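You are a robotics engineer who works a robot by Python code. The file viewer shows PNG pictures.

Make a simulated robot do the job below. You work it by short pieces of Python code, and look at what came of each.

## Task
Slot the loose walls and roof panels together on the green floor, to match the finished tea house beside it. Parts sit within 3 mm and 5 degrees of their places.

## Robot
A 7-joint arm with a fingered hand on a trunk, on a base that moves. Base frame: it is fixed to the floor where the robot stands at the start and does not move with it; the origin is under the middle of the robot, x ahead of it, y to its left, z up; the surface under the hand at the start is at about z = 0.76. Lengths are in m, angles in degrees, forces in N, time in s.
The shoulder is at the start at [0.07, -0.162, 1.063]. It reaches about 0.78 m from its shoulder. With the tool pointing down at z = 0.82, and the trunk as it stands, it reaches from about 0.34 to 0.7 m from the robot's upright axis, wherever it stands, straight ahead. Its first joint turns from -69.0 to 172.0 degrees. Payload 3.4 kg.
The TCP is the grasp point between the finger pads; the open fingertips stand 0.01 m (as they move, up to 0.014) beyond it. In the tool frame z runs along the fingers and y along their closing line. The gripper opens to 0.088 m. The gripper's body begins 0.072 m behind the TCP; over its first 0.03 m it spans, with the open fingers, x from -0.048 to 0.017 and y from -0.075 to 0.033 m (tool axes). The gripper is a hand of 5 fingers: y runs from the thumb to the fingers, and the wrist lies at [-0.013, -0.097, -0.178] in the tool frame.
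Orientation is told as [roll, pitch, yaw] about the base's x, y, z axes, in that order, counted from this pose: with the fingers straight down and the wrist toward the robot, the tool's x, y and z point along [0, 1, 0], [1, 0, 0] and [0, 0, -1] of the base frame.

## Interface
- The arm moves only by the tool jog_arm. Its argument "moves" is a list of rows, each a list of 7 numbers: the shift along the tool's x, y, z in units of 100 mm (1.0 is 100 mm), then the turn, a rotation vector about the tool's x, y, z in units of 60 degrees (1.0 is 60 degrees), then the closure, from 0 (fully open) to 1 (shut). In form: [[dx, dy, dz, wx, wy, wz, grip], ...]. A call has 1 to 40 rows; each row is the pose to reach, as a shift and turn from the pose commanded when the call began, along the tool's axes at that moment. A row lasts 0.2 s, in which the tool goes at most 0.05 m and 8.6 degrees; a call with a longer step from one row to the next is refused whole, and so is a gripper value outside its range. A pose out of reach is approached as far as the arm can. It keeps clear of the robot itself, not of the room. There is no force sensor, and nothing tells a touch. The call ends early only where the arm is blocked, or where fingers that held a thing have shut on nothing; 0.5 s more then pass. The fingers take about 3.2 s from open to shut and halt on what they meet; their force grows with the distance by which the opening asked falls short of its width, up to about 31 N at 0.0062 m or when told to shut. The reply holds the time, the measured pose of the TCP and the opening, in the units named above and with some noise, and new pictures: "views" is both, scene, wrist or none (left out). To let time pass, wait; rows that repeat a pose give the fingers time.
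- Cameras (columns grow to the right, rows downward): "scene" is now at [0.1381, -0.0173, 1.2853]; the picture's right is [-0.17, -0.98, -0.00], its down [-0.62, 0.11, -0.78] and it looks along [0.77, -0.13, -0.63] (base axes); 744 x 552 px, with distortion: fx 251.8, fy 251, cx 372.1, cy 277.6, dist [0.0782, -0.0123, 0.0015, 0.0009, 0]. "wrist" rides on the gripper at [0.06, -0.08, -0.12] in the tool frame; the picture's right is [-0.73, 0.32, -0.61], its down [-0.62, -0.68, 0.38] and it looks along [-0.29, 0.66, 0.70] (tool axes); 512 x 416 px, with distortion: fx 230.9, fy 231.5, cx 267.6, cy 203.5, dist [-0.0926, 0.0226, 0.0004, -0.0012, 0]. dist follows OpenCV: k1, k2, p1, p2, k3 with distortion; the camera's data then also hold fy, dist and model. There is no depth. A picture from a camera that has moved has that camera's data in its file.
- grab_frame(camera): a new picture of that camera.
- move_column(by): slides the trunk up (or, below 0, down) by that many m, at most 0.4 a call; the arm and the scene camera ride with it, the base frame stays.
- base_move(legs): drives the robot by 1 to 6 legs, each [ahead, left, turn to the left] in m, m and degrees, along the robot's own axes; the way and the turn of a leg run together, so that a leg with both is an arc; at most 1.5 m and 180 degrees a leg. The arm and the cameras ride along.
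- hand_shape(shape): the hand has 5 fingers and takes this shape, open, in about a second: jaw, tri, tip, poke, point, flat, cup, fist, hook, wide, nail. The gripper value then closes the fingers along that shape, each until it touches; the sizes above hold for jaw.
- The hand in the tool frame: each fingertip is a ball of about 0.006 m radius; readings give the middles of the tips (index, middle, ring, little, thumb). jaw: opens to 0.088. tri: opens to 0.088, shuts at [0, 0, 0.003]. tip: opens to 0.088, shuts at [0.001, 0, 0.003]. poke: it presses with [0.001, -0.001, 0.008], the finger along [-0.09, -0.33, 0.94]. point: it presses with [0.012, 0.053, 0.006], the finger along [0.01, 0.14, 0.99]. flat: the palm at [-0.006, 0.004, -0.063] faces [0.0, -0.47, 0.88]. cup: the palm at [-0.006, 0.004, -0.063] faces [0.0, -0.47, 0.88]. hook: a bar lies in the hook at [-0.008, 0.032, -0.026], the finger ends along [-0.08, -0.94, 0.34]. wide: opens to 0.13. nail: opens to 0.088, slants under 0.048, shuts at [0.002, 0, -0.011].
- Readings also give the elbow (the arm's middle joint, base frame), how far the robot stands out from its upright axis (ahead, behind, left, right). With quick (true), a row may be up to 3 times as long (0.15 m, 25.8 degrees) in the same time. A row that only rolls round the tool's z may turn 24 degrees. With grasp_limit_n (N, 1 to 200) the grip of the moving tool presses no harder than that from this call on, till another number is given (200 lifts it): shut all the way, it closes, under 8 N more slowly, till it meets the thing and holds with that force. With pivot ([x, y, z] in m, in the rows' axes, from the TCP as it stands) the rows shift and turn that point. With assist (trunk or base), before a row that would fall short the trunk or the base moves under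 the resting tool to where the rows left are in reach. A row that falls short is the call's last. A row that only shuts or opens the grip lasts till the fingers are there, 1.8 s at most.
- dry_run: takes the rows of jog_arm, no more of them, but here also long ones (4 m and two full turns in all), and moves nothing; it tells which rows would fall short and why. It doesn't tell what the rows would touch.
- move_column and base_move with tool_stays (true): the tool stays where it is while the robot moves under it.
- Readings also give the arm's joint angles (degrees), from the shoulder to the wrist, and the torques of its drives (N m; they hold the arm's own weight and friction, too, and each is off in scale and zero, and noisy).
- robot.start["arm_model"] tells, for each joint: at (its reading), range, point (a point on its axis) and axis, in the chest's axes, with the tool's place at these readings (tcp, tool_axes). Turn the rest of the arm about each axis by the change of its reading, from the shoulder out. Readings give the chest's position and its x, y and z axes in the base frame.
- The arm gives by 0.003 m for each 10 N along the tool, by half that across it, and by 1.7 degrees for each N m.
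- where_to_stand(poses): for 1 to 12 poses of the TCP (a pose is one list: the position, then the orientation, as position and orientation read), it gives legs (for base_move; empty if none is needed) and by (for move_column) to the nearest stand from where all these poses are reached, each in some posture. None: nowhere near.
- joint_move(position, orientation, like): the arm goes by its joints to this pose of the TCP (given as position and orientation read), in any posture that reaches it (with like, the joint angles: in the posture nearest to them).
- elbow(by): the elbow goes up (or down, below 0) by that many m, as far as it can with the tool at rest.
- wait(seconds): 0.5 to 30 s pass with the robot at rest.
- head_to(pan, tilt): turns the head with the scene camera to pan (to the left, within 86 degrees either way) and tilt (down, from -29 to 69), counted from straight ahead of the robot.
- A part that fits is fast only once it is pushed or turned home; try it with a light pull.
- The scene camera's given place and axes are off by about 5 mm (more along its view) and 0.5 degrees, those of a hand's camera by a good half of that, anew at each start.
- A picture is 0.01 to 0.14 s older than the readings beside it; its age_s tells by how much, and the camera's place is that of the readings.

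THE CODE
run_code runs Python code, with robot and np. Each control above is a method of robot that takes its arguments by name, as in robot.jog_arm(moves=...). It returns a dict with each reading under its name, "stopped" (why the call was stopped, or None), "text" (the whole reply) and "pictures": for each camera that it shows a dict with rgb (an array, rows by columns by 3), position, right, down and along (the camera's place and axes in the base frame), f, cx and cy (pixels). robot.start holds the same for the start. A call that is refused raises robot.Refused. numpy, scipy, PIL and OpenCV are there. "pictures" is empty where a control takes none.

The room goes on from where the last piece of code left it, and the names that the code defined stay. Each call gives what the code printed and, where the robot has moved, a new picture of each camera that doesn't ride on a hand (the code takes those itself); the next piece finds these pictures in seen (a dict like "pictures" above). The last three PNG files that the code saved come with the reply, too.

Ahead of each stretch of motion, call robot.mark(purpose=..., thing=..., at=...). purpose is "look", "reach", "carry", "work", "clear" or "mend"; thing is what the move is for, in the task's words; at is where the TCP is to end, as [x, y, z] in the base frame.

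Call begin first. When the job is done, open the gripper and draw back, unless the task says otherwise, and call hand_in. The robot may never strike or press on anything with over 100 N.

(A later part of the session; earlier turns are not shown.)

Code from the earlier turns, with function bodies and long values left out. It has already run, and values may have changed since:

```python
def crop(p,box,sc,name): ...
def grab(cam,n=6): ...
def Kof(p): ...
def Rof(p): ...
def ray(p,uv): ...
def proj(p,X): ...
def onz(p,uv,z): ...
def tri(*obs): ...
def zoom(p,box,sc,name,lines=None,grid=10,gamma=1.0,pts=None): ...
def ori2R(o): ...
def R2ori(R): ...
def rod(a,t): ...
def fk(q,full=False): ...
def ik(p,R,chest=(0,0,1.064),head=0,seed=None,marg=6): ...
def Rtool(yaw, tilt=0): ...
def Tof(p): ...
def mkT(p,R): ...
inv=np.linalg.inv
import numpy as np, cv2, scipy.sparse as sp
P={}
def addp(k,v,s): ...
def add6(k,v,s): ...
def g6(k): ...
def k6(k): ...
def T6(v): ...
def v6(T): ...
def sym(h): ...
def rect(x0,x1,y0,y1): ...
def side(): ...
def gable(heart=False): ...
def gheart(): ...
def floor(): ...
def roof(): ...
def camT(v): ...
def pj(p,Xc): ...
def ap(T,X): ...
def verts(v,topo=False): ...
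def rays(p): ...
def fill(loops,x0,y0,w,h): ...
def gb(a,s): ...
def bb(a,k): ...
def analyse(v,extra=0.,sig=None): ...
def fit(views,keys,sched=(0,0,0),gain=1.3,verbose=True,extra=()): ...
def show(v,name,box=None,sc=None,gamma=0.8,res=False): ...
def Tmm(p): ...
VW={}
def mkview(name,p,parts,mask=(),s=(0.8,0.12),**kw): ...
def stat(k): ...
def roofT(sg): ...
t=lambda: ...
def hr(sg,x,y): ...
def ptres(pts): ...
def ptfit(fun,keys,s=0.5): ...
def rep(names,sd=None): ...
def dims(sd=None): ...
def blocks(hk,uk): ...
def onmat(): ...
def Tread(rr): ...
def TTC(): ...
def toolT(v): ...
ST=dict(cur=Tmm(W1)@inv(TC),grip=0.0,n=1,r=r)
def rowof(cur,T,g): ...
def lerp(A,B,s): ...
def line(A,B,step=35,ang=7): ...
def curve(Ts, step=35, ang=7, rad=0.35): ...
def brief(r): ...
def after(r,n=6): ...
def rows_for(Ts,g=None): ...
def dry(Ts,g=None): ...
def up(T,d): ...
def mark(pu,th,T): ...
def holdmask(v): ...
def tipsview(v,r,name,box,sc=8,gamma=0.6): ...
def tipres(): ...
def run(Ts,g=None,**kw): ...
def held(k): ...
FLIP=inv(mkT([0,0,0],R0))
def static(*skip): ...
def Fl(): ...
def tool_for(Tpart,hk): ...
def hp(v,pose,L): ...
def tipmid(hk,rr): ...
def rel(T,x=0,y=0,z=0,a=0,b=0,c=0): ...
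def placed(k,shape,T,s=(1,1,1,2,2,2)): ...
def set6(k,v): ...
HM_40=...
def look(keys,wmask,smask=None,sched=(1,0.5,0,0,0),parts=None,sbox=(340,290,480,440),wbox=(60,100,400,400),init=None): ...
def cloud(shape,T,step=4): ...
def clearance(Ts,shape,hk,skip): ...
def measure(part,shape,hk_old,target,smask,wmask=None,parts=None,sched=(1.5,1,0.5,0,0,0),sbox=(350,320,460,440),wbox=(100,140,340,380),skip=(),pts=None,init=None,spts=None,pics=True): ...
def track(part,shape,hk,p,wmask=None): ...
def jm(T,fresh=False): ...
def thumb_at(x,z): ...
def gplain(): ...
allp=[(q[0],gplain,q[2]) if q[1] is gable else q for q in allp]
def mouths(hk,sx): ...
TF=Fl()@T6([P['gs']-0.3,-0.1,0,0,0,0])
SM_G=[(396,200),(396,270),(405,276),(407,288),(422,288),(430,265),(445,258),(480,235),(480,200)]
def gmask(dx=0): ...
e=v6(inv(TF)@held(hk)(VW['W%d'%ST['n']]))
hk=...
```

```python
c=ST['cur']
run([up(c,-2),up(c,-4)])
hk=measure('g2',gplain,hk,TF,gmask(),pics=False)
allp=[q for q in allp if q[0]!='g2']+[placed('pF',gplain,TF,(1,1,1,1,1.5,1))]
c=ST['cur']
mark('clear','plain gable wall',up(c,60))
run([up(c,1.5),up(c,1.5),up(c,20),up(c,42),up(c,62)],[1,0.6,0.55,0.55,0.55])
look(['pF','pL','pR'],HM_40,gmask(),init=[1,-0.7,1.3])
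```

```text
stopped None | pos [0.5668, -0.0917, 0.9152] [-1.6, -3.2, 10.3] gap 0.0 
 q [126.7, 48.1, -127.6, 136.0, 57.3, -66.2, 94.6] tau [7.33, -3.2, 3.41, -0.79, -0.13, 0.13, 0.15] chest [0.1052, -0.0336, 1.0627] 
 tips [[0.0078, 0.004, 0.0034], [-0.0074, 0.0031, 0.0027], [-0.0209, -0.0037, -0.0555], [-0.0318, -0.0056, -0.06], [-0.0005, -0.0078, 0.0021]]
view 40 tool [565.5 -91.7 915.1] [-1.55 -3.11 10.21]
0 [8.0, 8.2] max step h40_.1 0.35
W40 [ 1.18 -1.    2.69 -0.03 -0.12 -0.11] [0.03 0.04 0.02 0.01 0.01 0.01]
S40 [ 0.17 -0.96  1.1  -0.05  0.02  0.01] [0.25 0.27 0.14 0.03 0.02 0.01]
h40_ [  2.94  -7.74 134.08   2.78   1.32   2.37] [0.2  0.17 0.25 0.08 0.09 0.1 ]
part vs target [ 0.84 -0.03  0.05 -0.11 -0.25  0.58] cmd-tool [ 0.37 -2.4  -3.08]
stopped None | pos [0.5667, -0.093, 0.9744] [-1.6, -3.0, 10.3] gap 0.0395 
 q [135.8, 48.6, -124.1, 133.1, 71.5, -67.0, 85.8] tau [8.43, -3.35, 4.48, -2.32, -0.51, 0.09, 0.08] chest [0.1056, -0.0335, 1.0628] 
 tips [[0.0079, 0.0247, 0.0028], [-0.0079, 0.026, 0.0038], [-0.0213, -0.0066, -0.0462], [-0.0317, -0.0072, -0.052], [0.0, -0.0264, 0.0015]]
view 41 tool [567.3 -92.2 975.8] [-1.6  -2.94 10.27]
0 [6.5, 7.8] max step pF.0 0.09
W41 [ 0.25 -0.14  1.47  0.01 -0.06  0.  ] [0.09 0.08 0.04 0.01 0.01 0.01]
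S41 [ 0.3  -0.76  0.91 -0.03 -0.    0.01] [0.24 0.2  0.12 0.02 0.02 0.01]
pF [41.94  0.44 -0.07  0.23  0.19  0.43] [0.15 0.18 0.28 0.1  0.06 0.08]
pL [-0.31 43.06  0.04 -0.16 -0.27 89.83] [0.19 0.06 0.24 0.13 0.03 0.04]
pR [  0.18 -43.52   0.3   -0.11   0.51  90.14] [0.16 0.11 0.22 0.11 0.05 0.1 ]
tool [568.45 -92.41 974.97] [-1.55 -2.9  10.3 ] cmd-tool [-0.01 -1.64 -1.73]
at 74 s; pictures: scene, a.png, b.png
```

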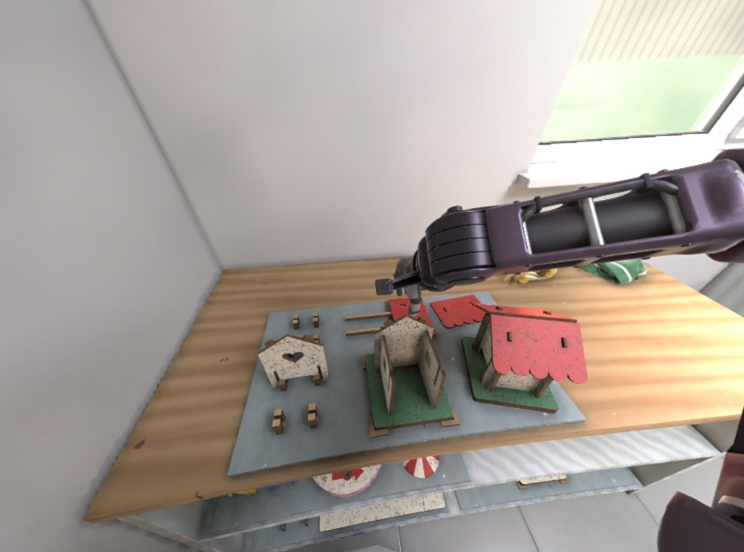

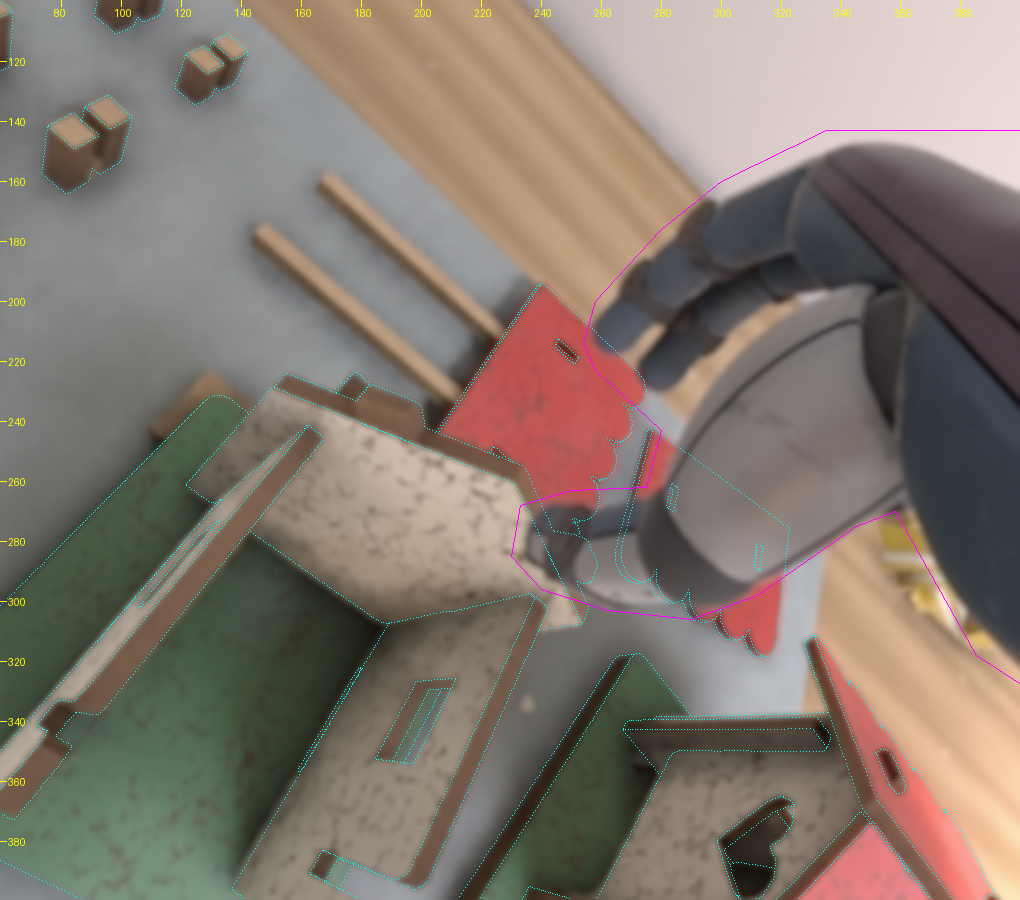

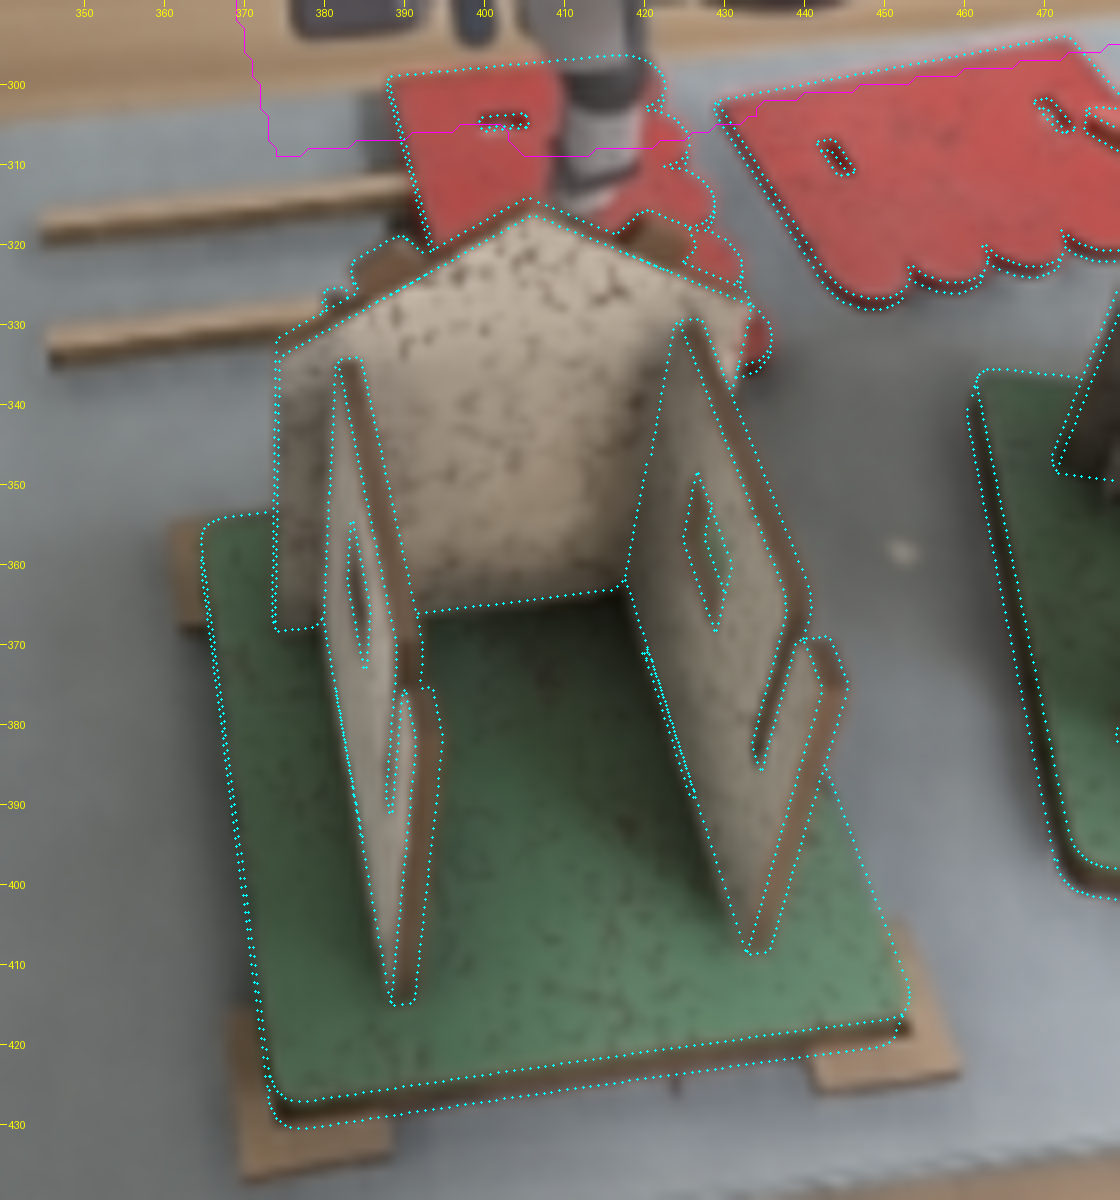

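```python
addp('dw',29,3)
def gheart2():
    s=P['hb'];P['hb']=0.0;o=gable(True);P['hb']=s
    L=o[0][0][0];d=P['dw'];o[0][0][0]=np.r_[[[-d,0],[-d,s],[d,s],[d,0]],L];return o
allp=[(q[0],gheart2,q[2]) if q[1] is gheart else q for q in allp]
g=g6('gh');G4=mkT([g[0]+0.8,g[1],g[2]+P['Ha']-22],Rtool(g[5]))
mark('reach','heart gable wall',G4)
def base(legs,**kw):
    r=robot.base_move(legs=legs,**kw);print(r['robot x, y, heading']);after(r);ST['cmd']=ST['cur'].copy();ST['jm']=None;return r
base([[-0.08,0,0]])
c=ST['cur']
Ts=curve([c,up(G4,75),up(G4,42)],step=32,rad=0.35)
dry(Ts);run(Ts)
look([],HM_40,init=[-1,-2.9,3.1])
```

```text
[0.0225, -0.0495, 9.8]
stopped None | pos [0.4861, -0.1061, 0.9745] [-1.6, -3.0, 10.3] gap 0.0395 
 q [135.8, 48.6, -124.1, 133.2, 71.4, -67.0, 85.9] tau [8.84, -2.47, 4.35, -2.14, -0.55, 0.06, 0.15] chest [0.0241, -0.0466, 1.0628] 
 tips [[0.0079, 0.0247, 0.0028], [-0.0079, 0.026, 0.0038], [-0.0213, -0.0066, -0.0462], [-0.0317, -0.0072, -0.052], [0.0, -0.0264, 0.0015]]
view 42 tool [ 485.2 -105.6  975.7] [-1.57 -2.86 10.32]
every row is in reach
fingertips at the last pose, as now bent (base frame): [[0.562, 0.133, 0.938], [0.565, 0.117, 0.938], [0.535, 0.1, 0.987], [0.535, 0.09, 0.993], [0.512, 0.118, 0.939]]
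stopped None | pos [0.5399, 0.1209, 0.9411] [-0.2, -0.3, 7.6] gap 0.0395 
 q [118.7, 4.9, -115.9, 91.9, 79.6, -65.5, 92.8] tau [12.35, 1.58, 4.51, -2.61, -0.46, -0.04, 0.15] chest [0.0247, -0.0469, 1.0632] 
 tips [[0.0079, 0.0247, 0.0028], [-0.0079, 0.026, 0.0038], [-0.0213, -0.0066, -0.0462], [-0.0317, -0.0072, -0.052], [0.0, -0.0264, 0.0015]]
view 43 tool [539.9 123.3 941.7] [-0.17 -0.11  7.55]
0 [7.7] max step W43.2 0.04
W43 [ 0.15 -2.65  1.83  0.24 -0.06 -0.15] [0.08 0.06 0.07 0.01 0.01 0.01]
tool [543.22 125.19 941.62] [-0.14 -0.21  7.83] cmd-tool [-5.77 -2.59  0.62]
at 77 s; pictures: scene, a.png
```

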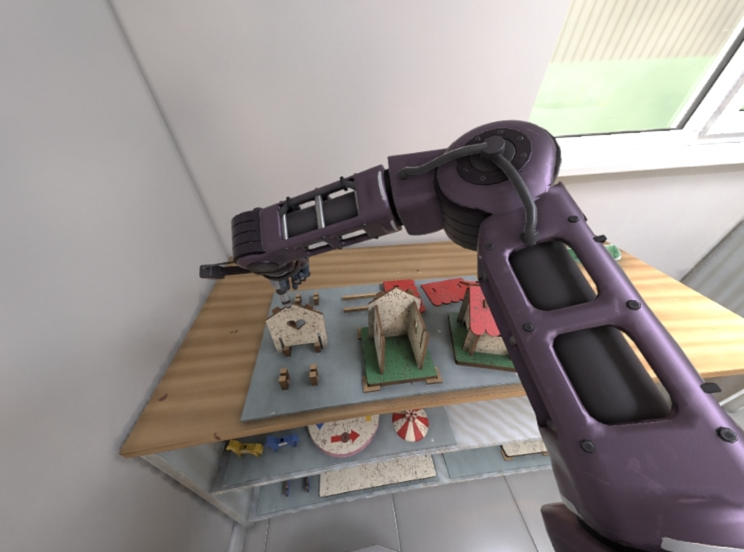

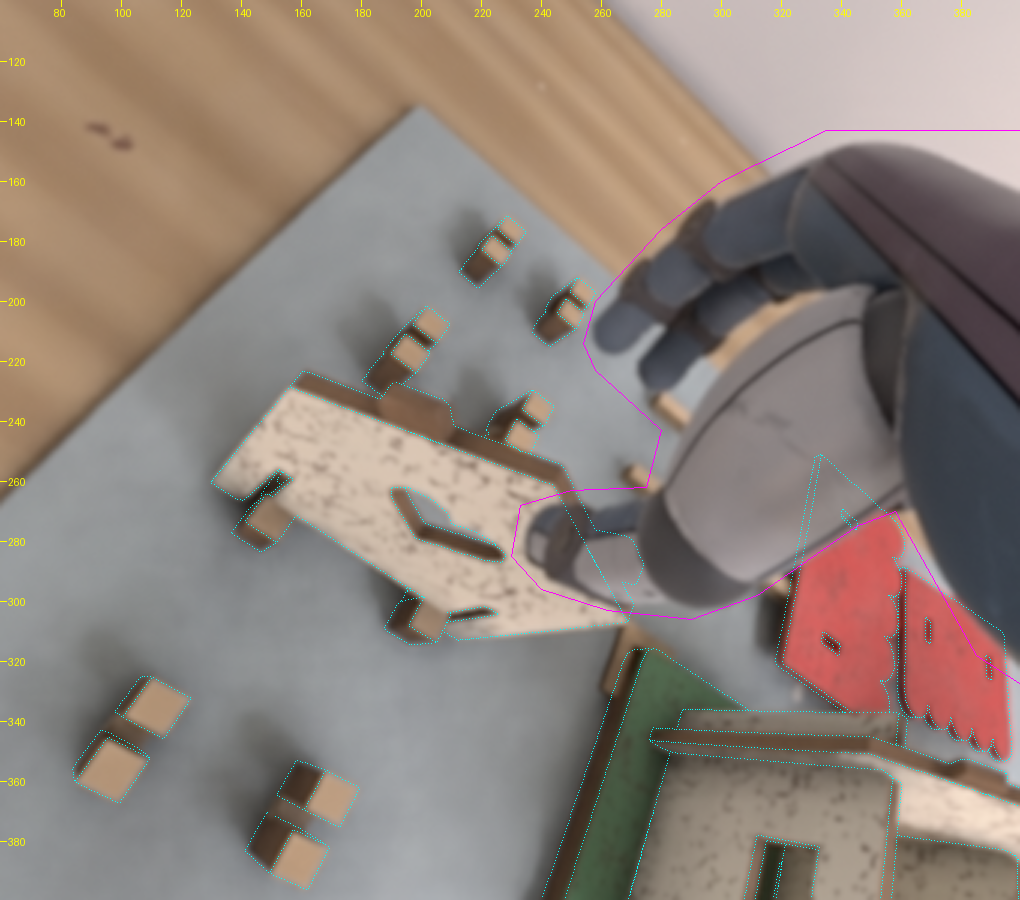

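```python
Ts=curve([ST['cur'],up(G4,28),G4],step=15)
run(Ts+[G4,G4],[0.6]*len(Ts)+[1,1])
add6('h4',v6(inv(G4)@T6(g6('gh'))@inv(FLIP)),[4,4,4,3,3,3])
hk=measure('gh',gheart2,'h4',T6(g6('gh')),None)
TN=Fl()@T6([-P['gs']-0.2,-0.1,0,0,0,0])
add6('hE',[1,-5,g6(hk)[2],1.7,0.4,0],[4]*6)
H=tool_for(up(TN,P['Hs']+14),'hE');c=ST['cur']
Ts=line(c,up(c,30),15)+curve([up(c,30),up(c,185),up(H,25),H],step=32,rad=0.4)
clearance(Ts,gheart2,hk,['gh']);dry(Ts+[tool_for(up(TN,z),'hE') for z in(60,-3)])
```

```text
stopped None | pos [0.5326, 0.121, 0.9012] [-0.2, -0.2, 7.3] gap 0.0004 
 q [114.9, 4.4, -118.1, 94.9, 73.7, -64.5, 99.3] tau [13.54, 2.05, 4.8, -1.82, -0.46, -0.15, 0.14] chest [0.0249, -0.0467, 1.0632] 
 tips [[0.006, 0.007, 0.0033], [-0.0082, 0.0075, 0.003], [-0.0209, -0.0041, -0.0553], [-0.0306, -0.0059, -0.0594], [-0.0002, -0.0057, 0.0015]]
view 44 tool [532.3 119.3 901.2] [-0.24 -0.04  7.28]
0 [8.8] max step W44.0 0.11
W44 [-2.17 -4.24  2.54  0.02 -0.12 -0.01] [0.13 0.11 0.07 0.02 0.02 0.01]
h44_ [ -0.12   0.89 134.9    0.18   0.75   0.72] [0.08 0.08 0.14 0.05 0.05 0.05]
part vs target [-0.03  0.51  0.49  0.65  0.09 -0.9 ] cmd-tool [-4.14 -3.36  1.27]
[(0, 'bgh'), (4, 'bgh'), (36, 'bgh'), (67, 'bgh'), (98, 'bgh'), (95, 'pF'), (80, 'pF'), (64, 'pF'), (46, 'pF'), (42, 'pF'), (43, 'pL'), (46, 'pR'), (36, 'pL'), (14, 'pR')]
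every row is in reach
fingertips at the last pose, as now bent (base frame): [[0.486, -0.101, 0.908], [0.488, -0.115, 0.908], [0.477, -0.129, 0.966], [0.477, -0.139, 0.97], [0.475, -0.109, 0.909]]
at 82 s; pictures: scene, a.png
```

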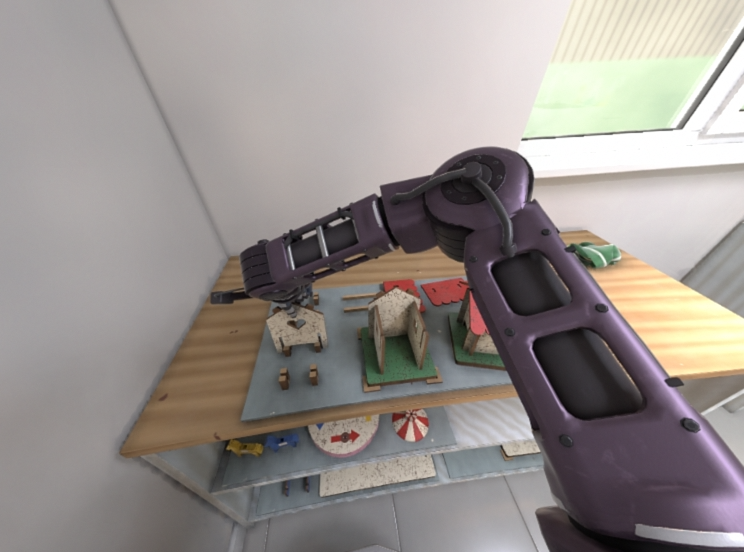

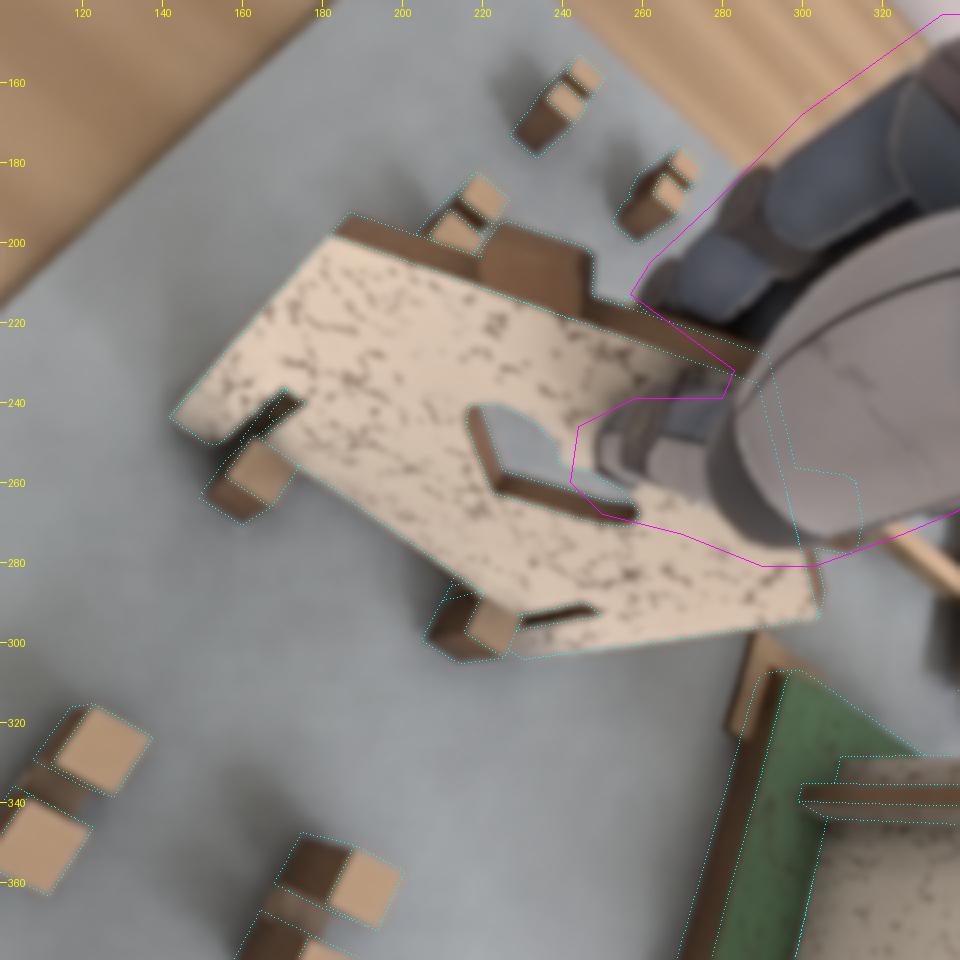

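```python
mark('carry','heart gable wall',tool_for(TN,hk))
run(Ts)
track('gh',gheart2,'hE',ST['W'])
hk=measure('gh',gheart2,'hT',TN,gmask(),init=[2.5,-1,0.5],wbox=(60,160,340,400),sbox=(350,240,470,400));mouths(hk,-1)
```

```text
stopped None | pos [0.4797, -0.1092, 1.0471] [-0.2, -1.6, 7.0] gap 0.0 
 q [146.7, 47.4, -121.8, 126.6, 88.7, -70.0, 78.0] tau [8.58, -3.19, 4.32, -2.57, -0.55, 0.08, 0.12] chest [0.025, -0.0472, 1.0625] 
 tips [[0.006, 0.007, 0.0033], [-0.0081, 0.0048, 0.0019], [-0.0225, -0.0031, -0.0546], [-0.0306, -0.0059, -0.0594], [0.0005, -0.0061, 0.0022]]
view 45 tool [ 479.5 -107.4 1047.1] [-0.17 -1.48  7.1 ]
[ -4.1   -3.05 134.59   1.53  -1.43   8.16] 9.6
0 [6.5, 8.6] max step S45.1 0.02
W45 [ 1.59  0.55  0.06  0.21 -0.04 -0.23] [0.16 0.12 0.1  0.02 0.02 0.01]
S45 [ 0.84 -0.05  0.04 -0.03  0.01  0.05] [0.25 0.3  0.15 0.03 0.02 0.01]
h45_ [ -4.13  -3.08 134.47   1.49  -1.48   8.2 ] [0.05 0.05 0.1  0.04 0.03 0.04]
part vs target [ -2.36  -8.88 133.55  -1.49  -0.06  -8.19] cmd-tool [-0.67  0.66 -1.84]
pL wall slot mouth in gable frame [ -5.47   9.21 -15.46]
pR wall slot mouth in gable frame [  7.25  10.11 -17.37]
at 85 s; pictures: scene, a.png, b.png
```

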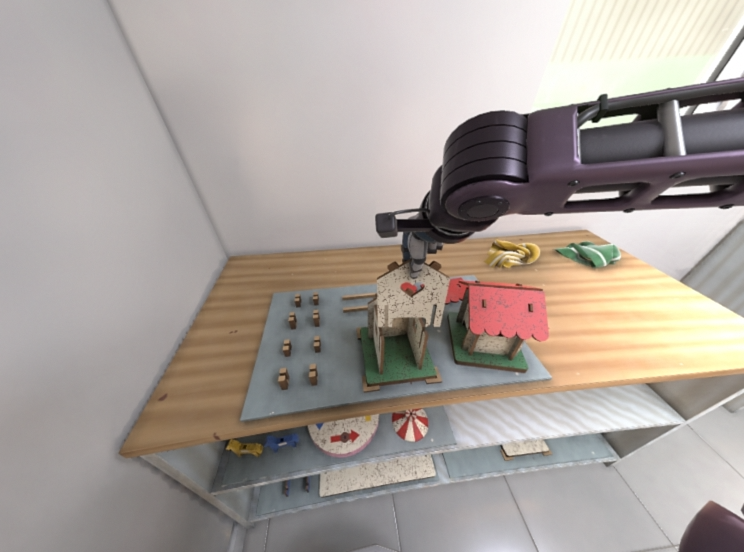

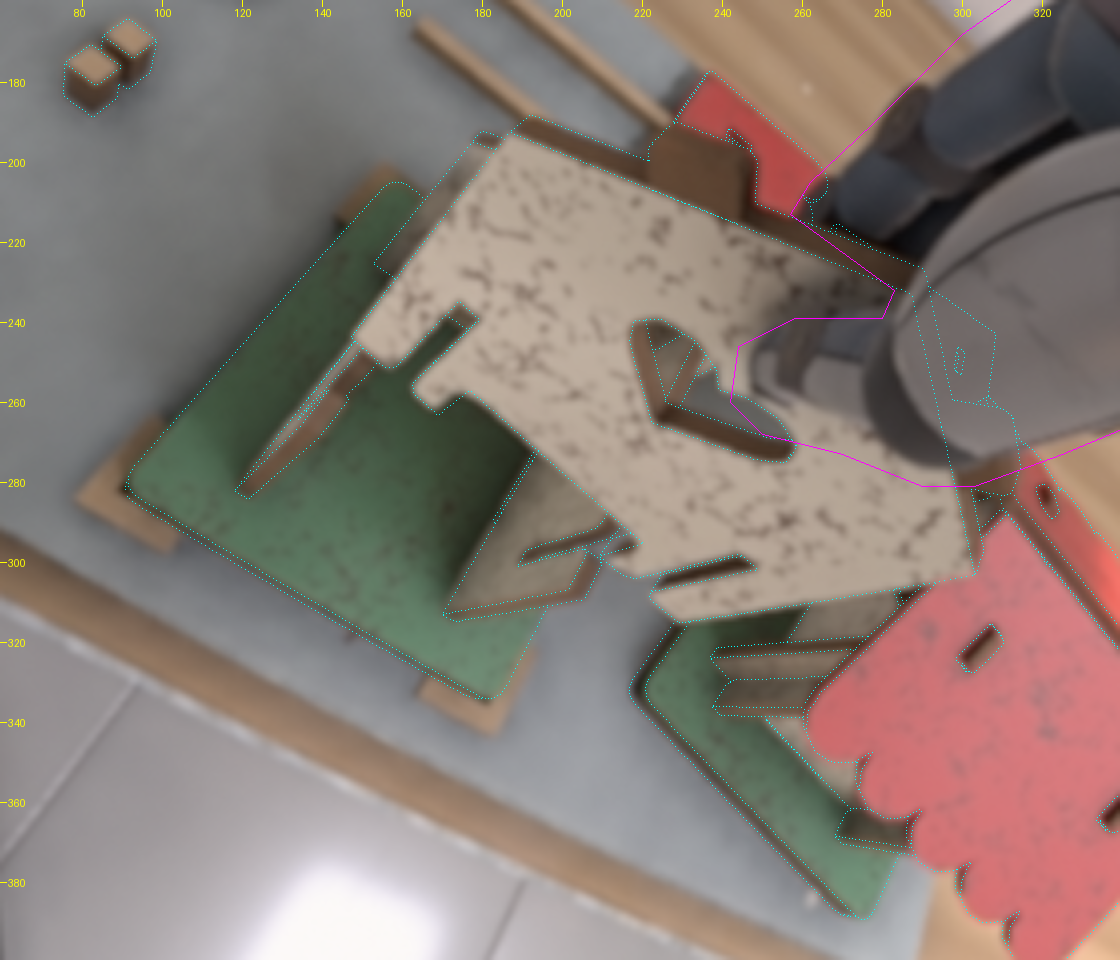

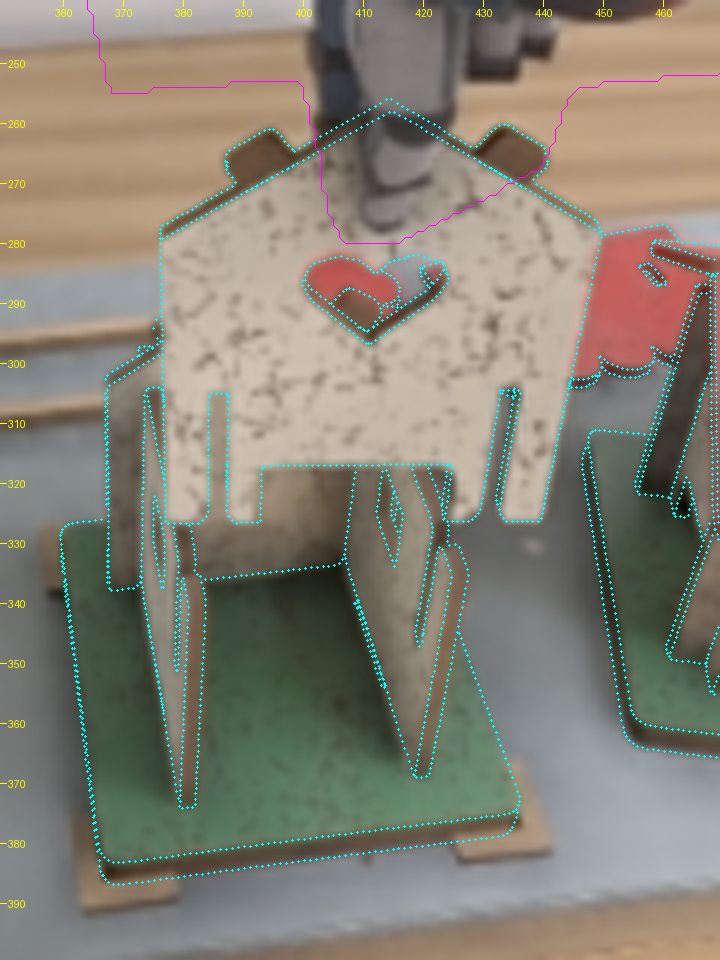

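```python
run(line(ST['cur'],tool_for(up(TN,P['Hs']+3),hk),6,3))
track('gh',gheart2,hk,ST['W'])
hk=measure('gh',gheart2,'hT',TN,gmask(),wbox=(60,160,340,400),sbox=(350,240,470,400));mouths(hk,-1)
def err(T): return v6(inv(T)@held(hk)(VW['W%d'%ST['n']]))
e=err(TN)
if abs(e[0])<2.5 and abs(e[1])<2.5 and abs(e[5])<2.5:
    run([tool_for(up(TN,z),hk) for z in(119,116,113,110)])
    hk=measure('gh',gheart2,hk,TN,gmask(),wbox=(60,160,340,400),sbox=(350,240,470,400));mouths(hk,-1)
```

```text
stopped None | pos [0.4814, -0.1026, 1.0319] [1.3, -1.8, 15.4] gap 0.0 
 q [144.3, 50.5, -122.5, 127.6, 86.8, -63.5, 70.9] tau [8.03, -4.5, 4.85, -2.82, -0.45, 0.2, 0.12] chest [0.026, -0.0473, 1.0624] 
 tips [[0.006, 0.007, 0.0033], [-0.0079, 0.0051, 0.0025], [-0.0225, -0.0031, -0.0546], [-0.0306, -0.0059, -0.0594], [0.0002, -0.0058, 0.0021]]
view 46 tool [ 481.8 -102.4 1032.5] [ 1.33 -1.77 15.46]
[ -4.56  -3.54 134.3    1.71  -1.39   6.61] 11.7
0 [7.7, 9.2] max step S46.1 0.02
W46 [ 0.44  0.56 -0.17 -0.04  0.02  0.06] [0.14 0.1  0.08 0.02 0.02 0.01]
S46 [ 0.02  0.06 -0.16 -0.02  0.03  0.02] [0.24 0.28 0.15 0.03 0.02 0.01]
h46_ [ -4.57  -3.54 134.29   1.71  -1.39   6.61] [0.04 0.04 0.09 0.03 0.03 0.04]
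part vs target [ -0.01  -0.47 118.28   0.15   0.1    1.43] cmd-tool [-0.93  0.86 -0.13]
pL wall slot mouth in gable frame [ 0.65  0.63 -1.65]
pR wall slot mouth in gable frame [-0.88  0.56 -1.13]
stopped None | pos [0.4811, -0.102, 1.0226] [1.5, -1.7, 13.9] gap 0.0 
 q [143.3, 49.9, -122.9, 128.5, 84.8, -63.8, 74.2] tau [7.91, -3.15, 4.21, -2.49, -0.53, 0.21, 0.19] chest [0.026, -0.0474, 1.0624] 
 tips [[0.006, 0.007, 0.0033], [-0.0086, 0.0066, 0.0024], [-0.0225, -0.0031, -0.0546], [-0.0306, -0.0059, -0.0594], [0.0002, -0.0058, 0.0021]]
view 47 tool [ 480.7 -102.3 1024.2] [ 1.38 -1.72 13.94]
0 [7.6, 9.2] max step S47.0 0.04
W47 [ 0.51 -1.26  1.13 -0.01  0.02  0.07] [0.12 0.09 0.07 0.02 0.02 0.01]
S47 [ 0.04  0.06 -0.09 -0.01  0.02  0.02] [0.25 0.29 0.15 0.03 0.02 0.01]
h47_ [ -5.14  -3.77 134.27   1.8   -1.64   6.5 ] [0.04 0.05 0.09 0.03 0.03 0.04]
part vs target [  0.63   0.36 109.88  -0.04   0.24   0.01] cmd-tool [-2.02  0.28 -0.01]
pL wall slot mouth in gable frame [-1.09 -0.2   6.89]
pR wall slot mouth in gable frame [-0.52 -0.28  7.13]
at 88 s; pictures: scene, a.png, b.png
```

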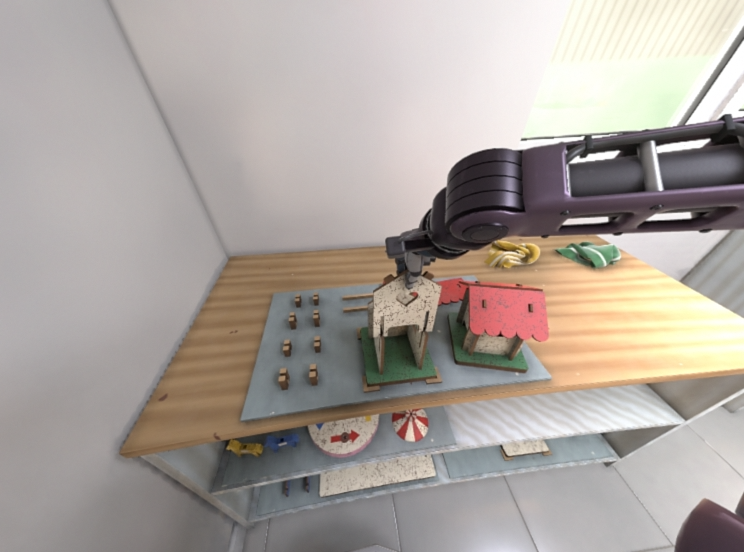

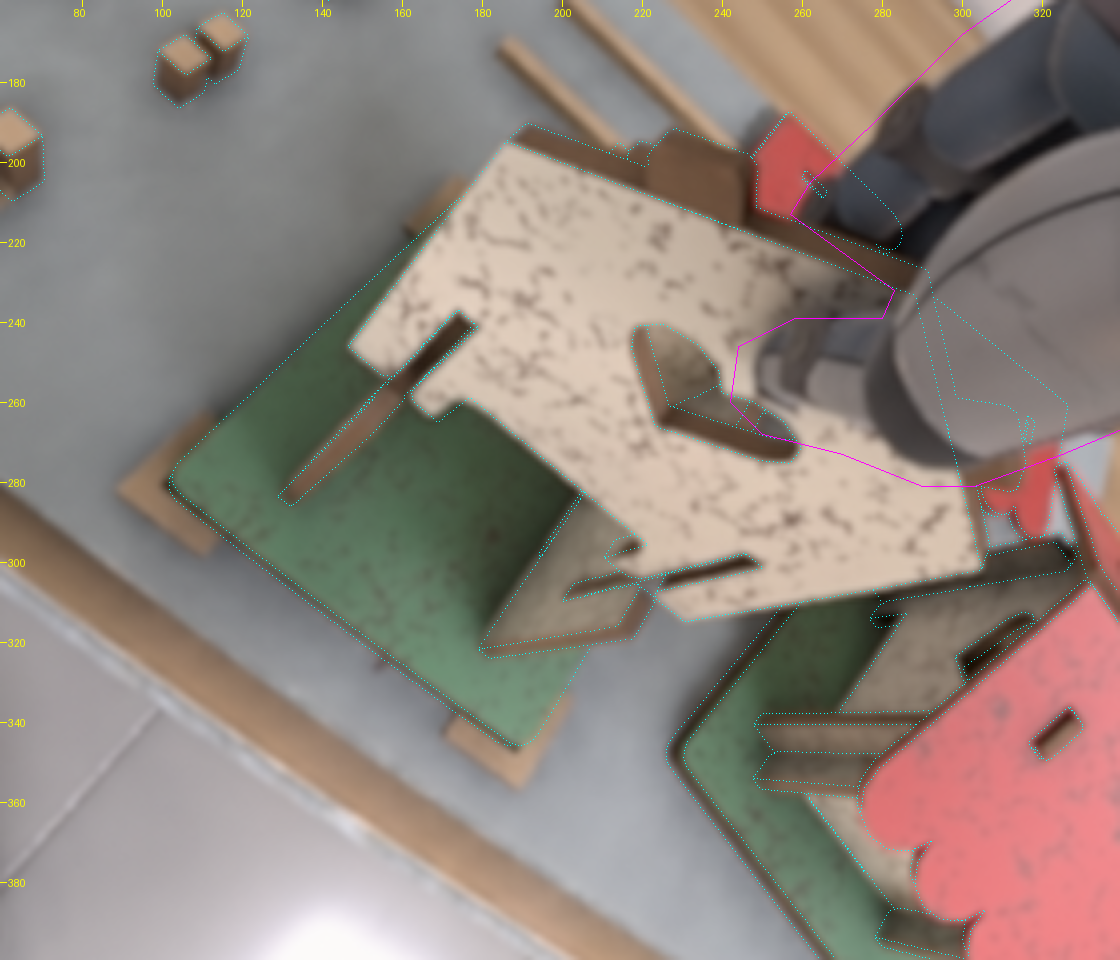

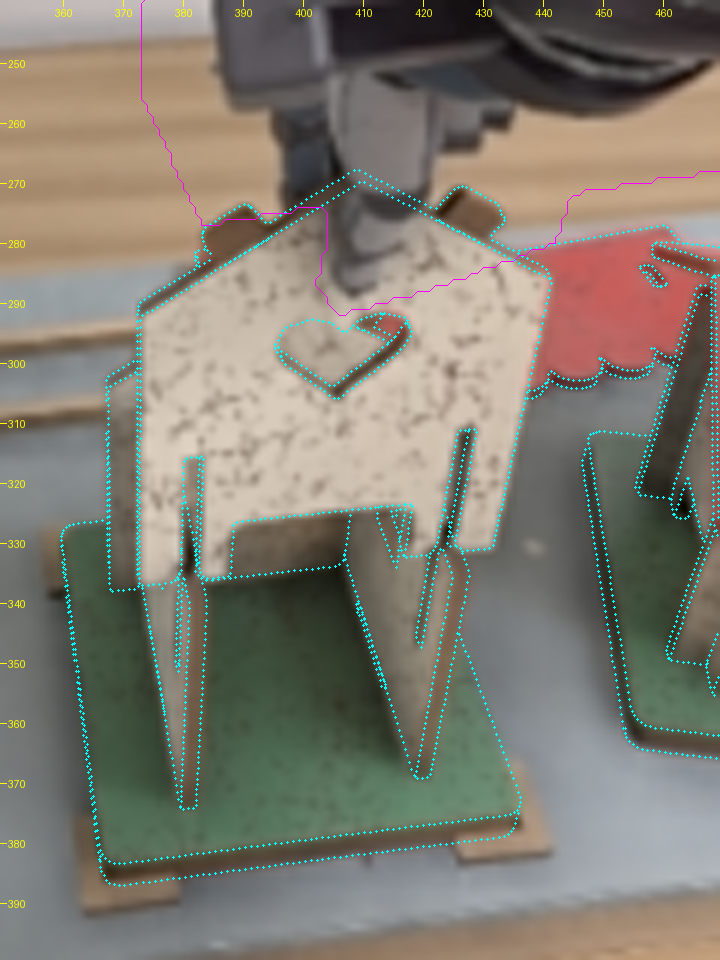

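```python
mark('work','heart gable wall',tool_for(TN,hk))
for zs in[(104,96,88,80,72,65),(61,57.5,54,50),(44,36,28,20,12,6,2,-0.5,-2.5)]:
    run([tool_for(up(TN,z),hk) for z in zs])
    hk=measure('gh',gheart2,hk,TN,gmask(),wbox=(60,160,340,400),sbox=(350,240,470,400));mouths(hk,-1)
    e=err(TN)
    if abs(e[2]-zs[-1])>1.5 or abs(e[0])>1.8 or abs(e[1])>1.8 or abs(e[5])>2: break
```

```text
stopped None | pos [0.4794, -0.1027, 0.9776] [1.4, -2.3, 13.8] gap 0.0 
 q [137.4, 50.8, -125.2, 133.2, 73.7, -62.1, 81.7] tau [8.52, -3.06, 4.26, -2.05, -0.56, 0.2, -0.01] chest [0.0259, -0.0474, 1.0624] 
 tips [[0.0083, 0.0071, 0.0024], [-0.007, 0.0048, 0.0017], [-0.0225, -0.0031, -0.0546], [-0.0306, -0.0059, -0.0594], [0.0002, -0.0058, 0.0021]]
view 48 tool [ 480.2 -102.4  978.6] [ 1.33 -2.15 13.83]
0 [7.9, 8.6] max step S48.1 0.01
W48 [-0.07 -0.67  0.7   0.06  0.03  0.01] [0.11 0.08 0.05 0.01 0.02 0.01]
S48 [ 0.13 -0.33  0.01 -0.05  0.01  0.03] [0.29 0.36 0.17 0.04 0.03 0.01]
h48_ [ -3.36  -4.9  134.27   2.27  -0.95   5.34] [0.06 0.05 0.09 0.03 0.04 0.04]
part vs target [-0.78  1.99 64.07  0.58  0.2   1.16] cmd-tool [-1.87 -0.35  0.92]
pL wall slot mouth in gable frame [ 0.99 -1.31 52.27]
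pR wall slot mouth in gable frame [-0.15 -1.37 53.41]
at 90 s; pictures: scene, a.png, b.png
```

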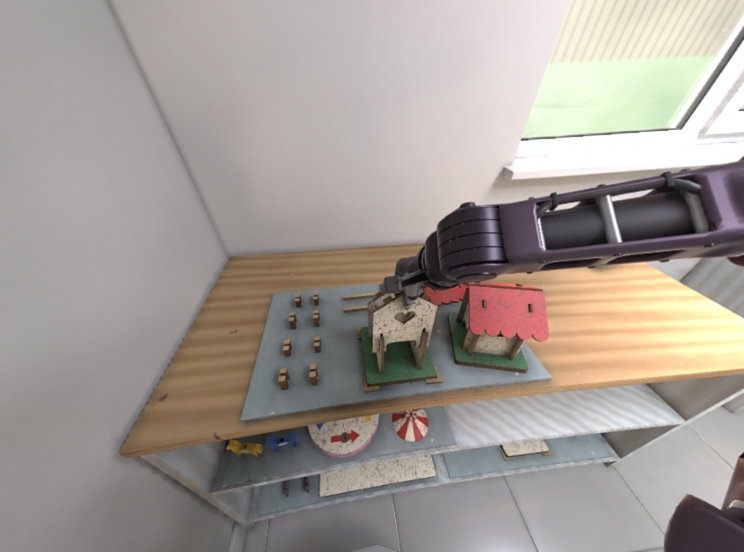

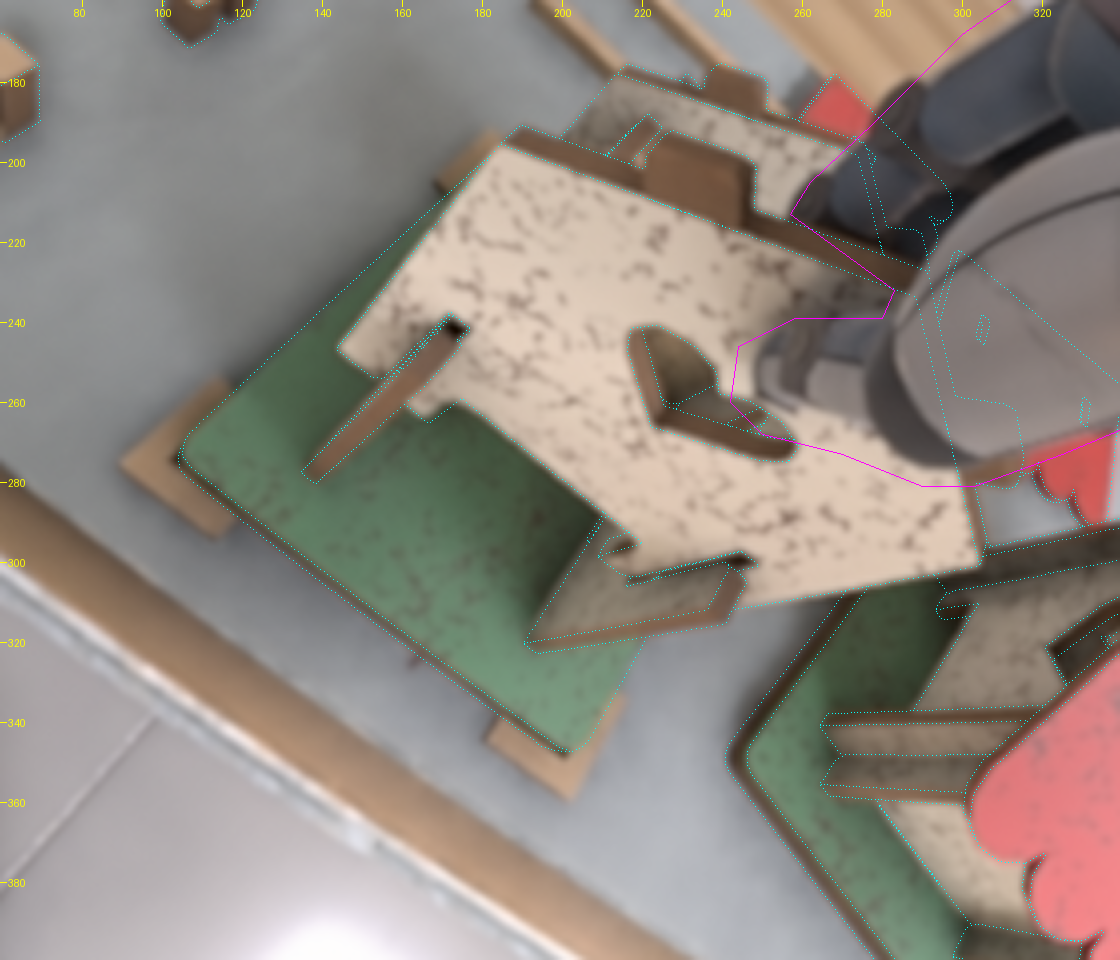

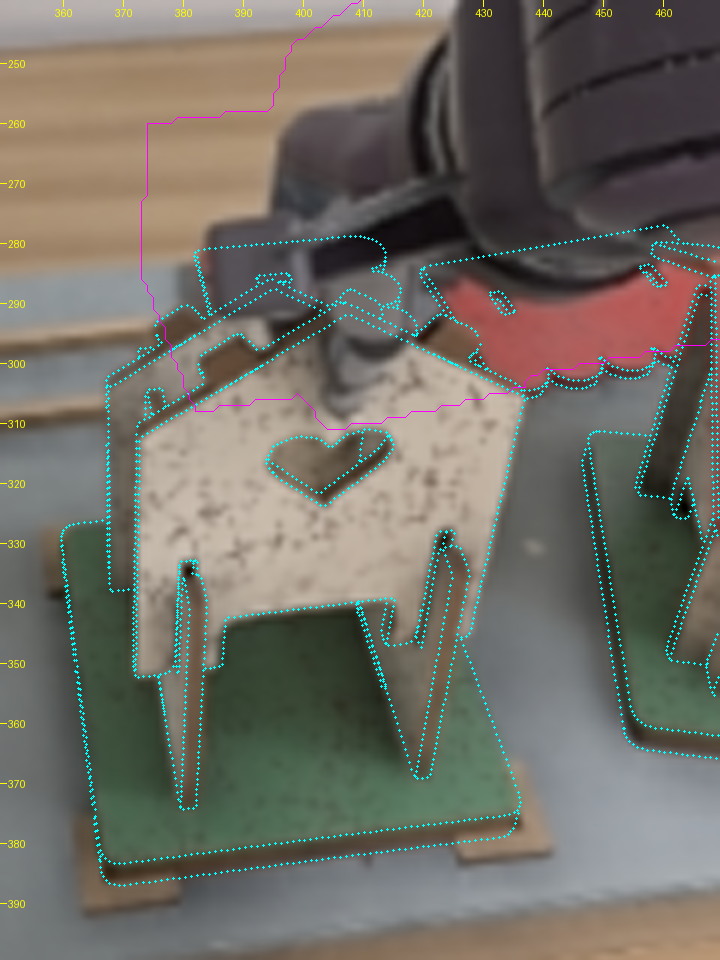

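```python
for zs in[(63,60.5,57.5,54,50),(44,36,28,20,12,6,2,-0.5,-2.5)]:
    run([tool_for(up(TN,z),hk) for z in zs])
    hk=measure('gh',gheart2,hk,TN,gmask(),wbox=(60,160,340,400),sbox=(350,240,470,400));mouths(hk,-1)
    e=err(TN)
    if abs(e[2]-zs[-1])>1.5 or abs(e[0])>1.8 or abs(e[1])>1.8 or abs(e[5])>2: break
```

```text
stopped None | pos [0.4796, -0.1035, 0.9697] [0.6, -2.9, 12.8] gap 0.0 
 q [136.0, 50.3, -125.5, 134.2, 70.5, -63.2, 84.9] tau [4.3, -4.03, 1.08, 0.5, 0.83, 0.31, 0.02] chest [0.023, -0.0479, 1.0633] 
 tips [[0.0079, 0.0052, 0.0028], [-0.0077, 0.0053, 0.0029], [-0.0225, -0.0031, -0.0546], [-0.0306, -0.0059, -0.0594], [-0.0007, -0.0066, 0.0018]]
view 49 tool [ 480.6 -104.   970.8] [ 0.72 -2.83 12.69]
0 [7.9, 8.4] max step W49.0 0.02
W49 [-0.89 -0.15  0.94 -0.03  0.07 -0.04] [0.11 0.08 0.05 0.01 0.02 0.01]
S49 [-0.13  0.14 -0.24 -0.    0.04  0.02] [0.31 0.45 0.19 0.04 0.03 0.02]
h49_ [ -0.88  -7.85 132.92   3.74   0.45   2.46] [0.06 0.05 0.1  0.03 0.04 0.04]
part vs target [-2.77  1.   56.69  1.21  0.93  2.92] cmd-tool [-1.36  0.74 -4.52]
pL wall slot mouth in gable frame [ 3.48  0.25 59.23]
pR wall slot mouth in gable frame [-0.28  0.27 61.25]
at 91 s; pictures: scene, a.png, b.png
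```

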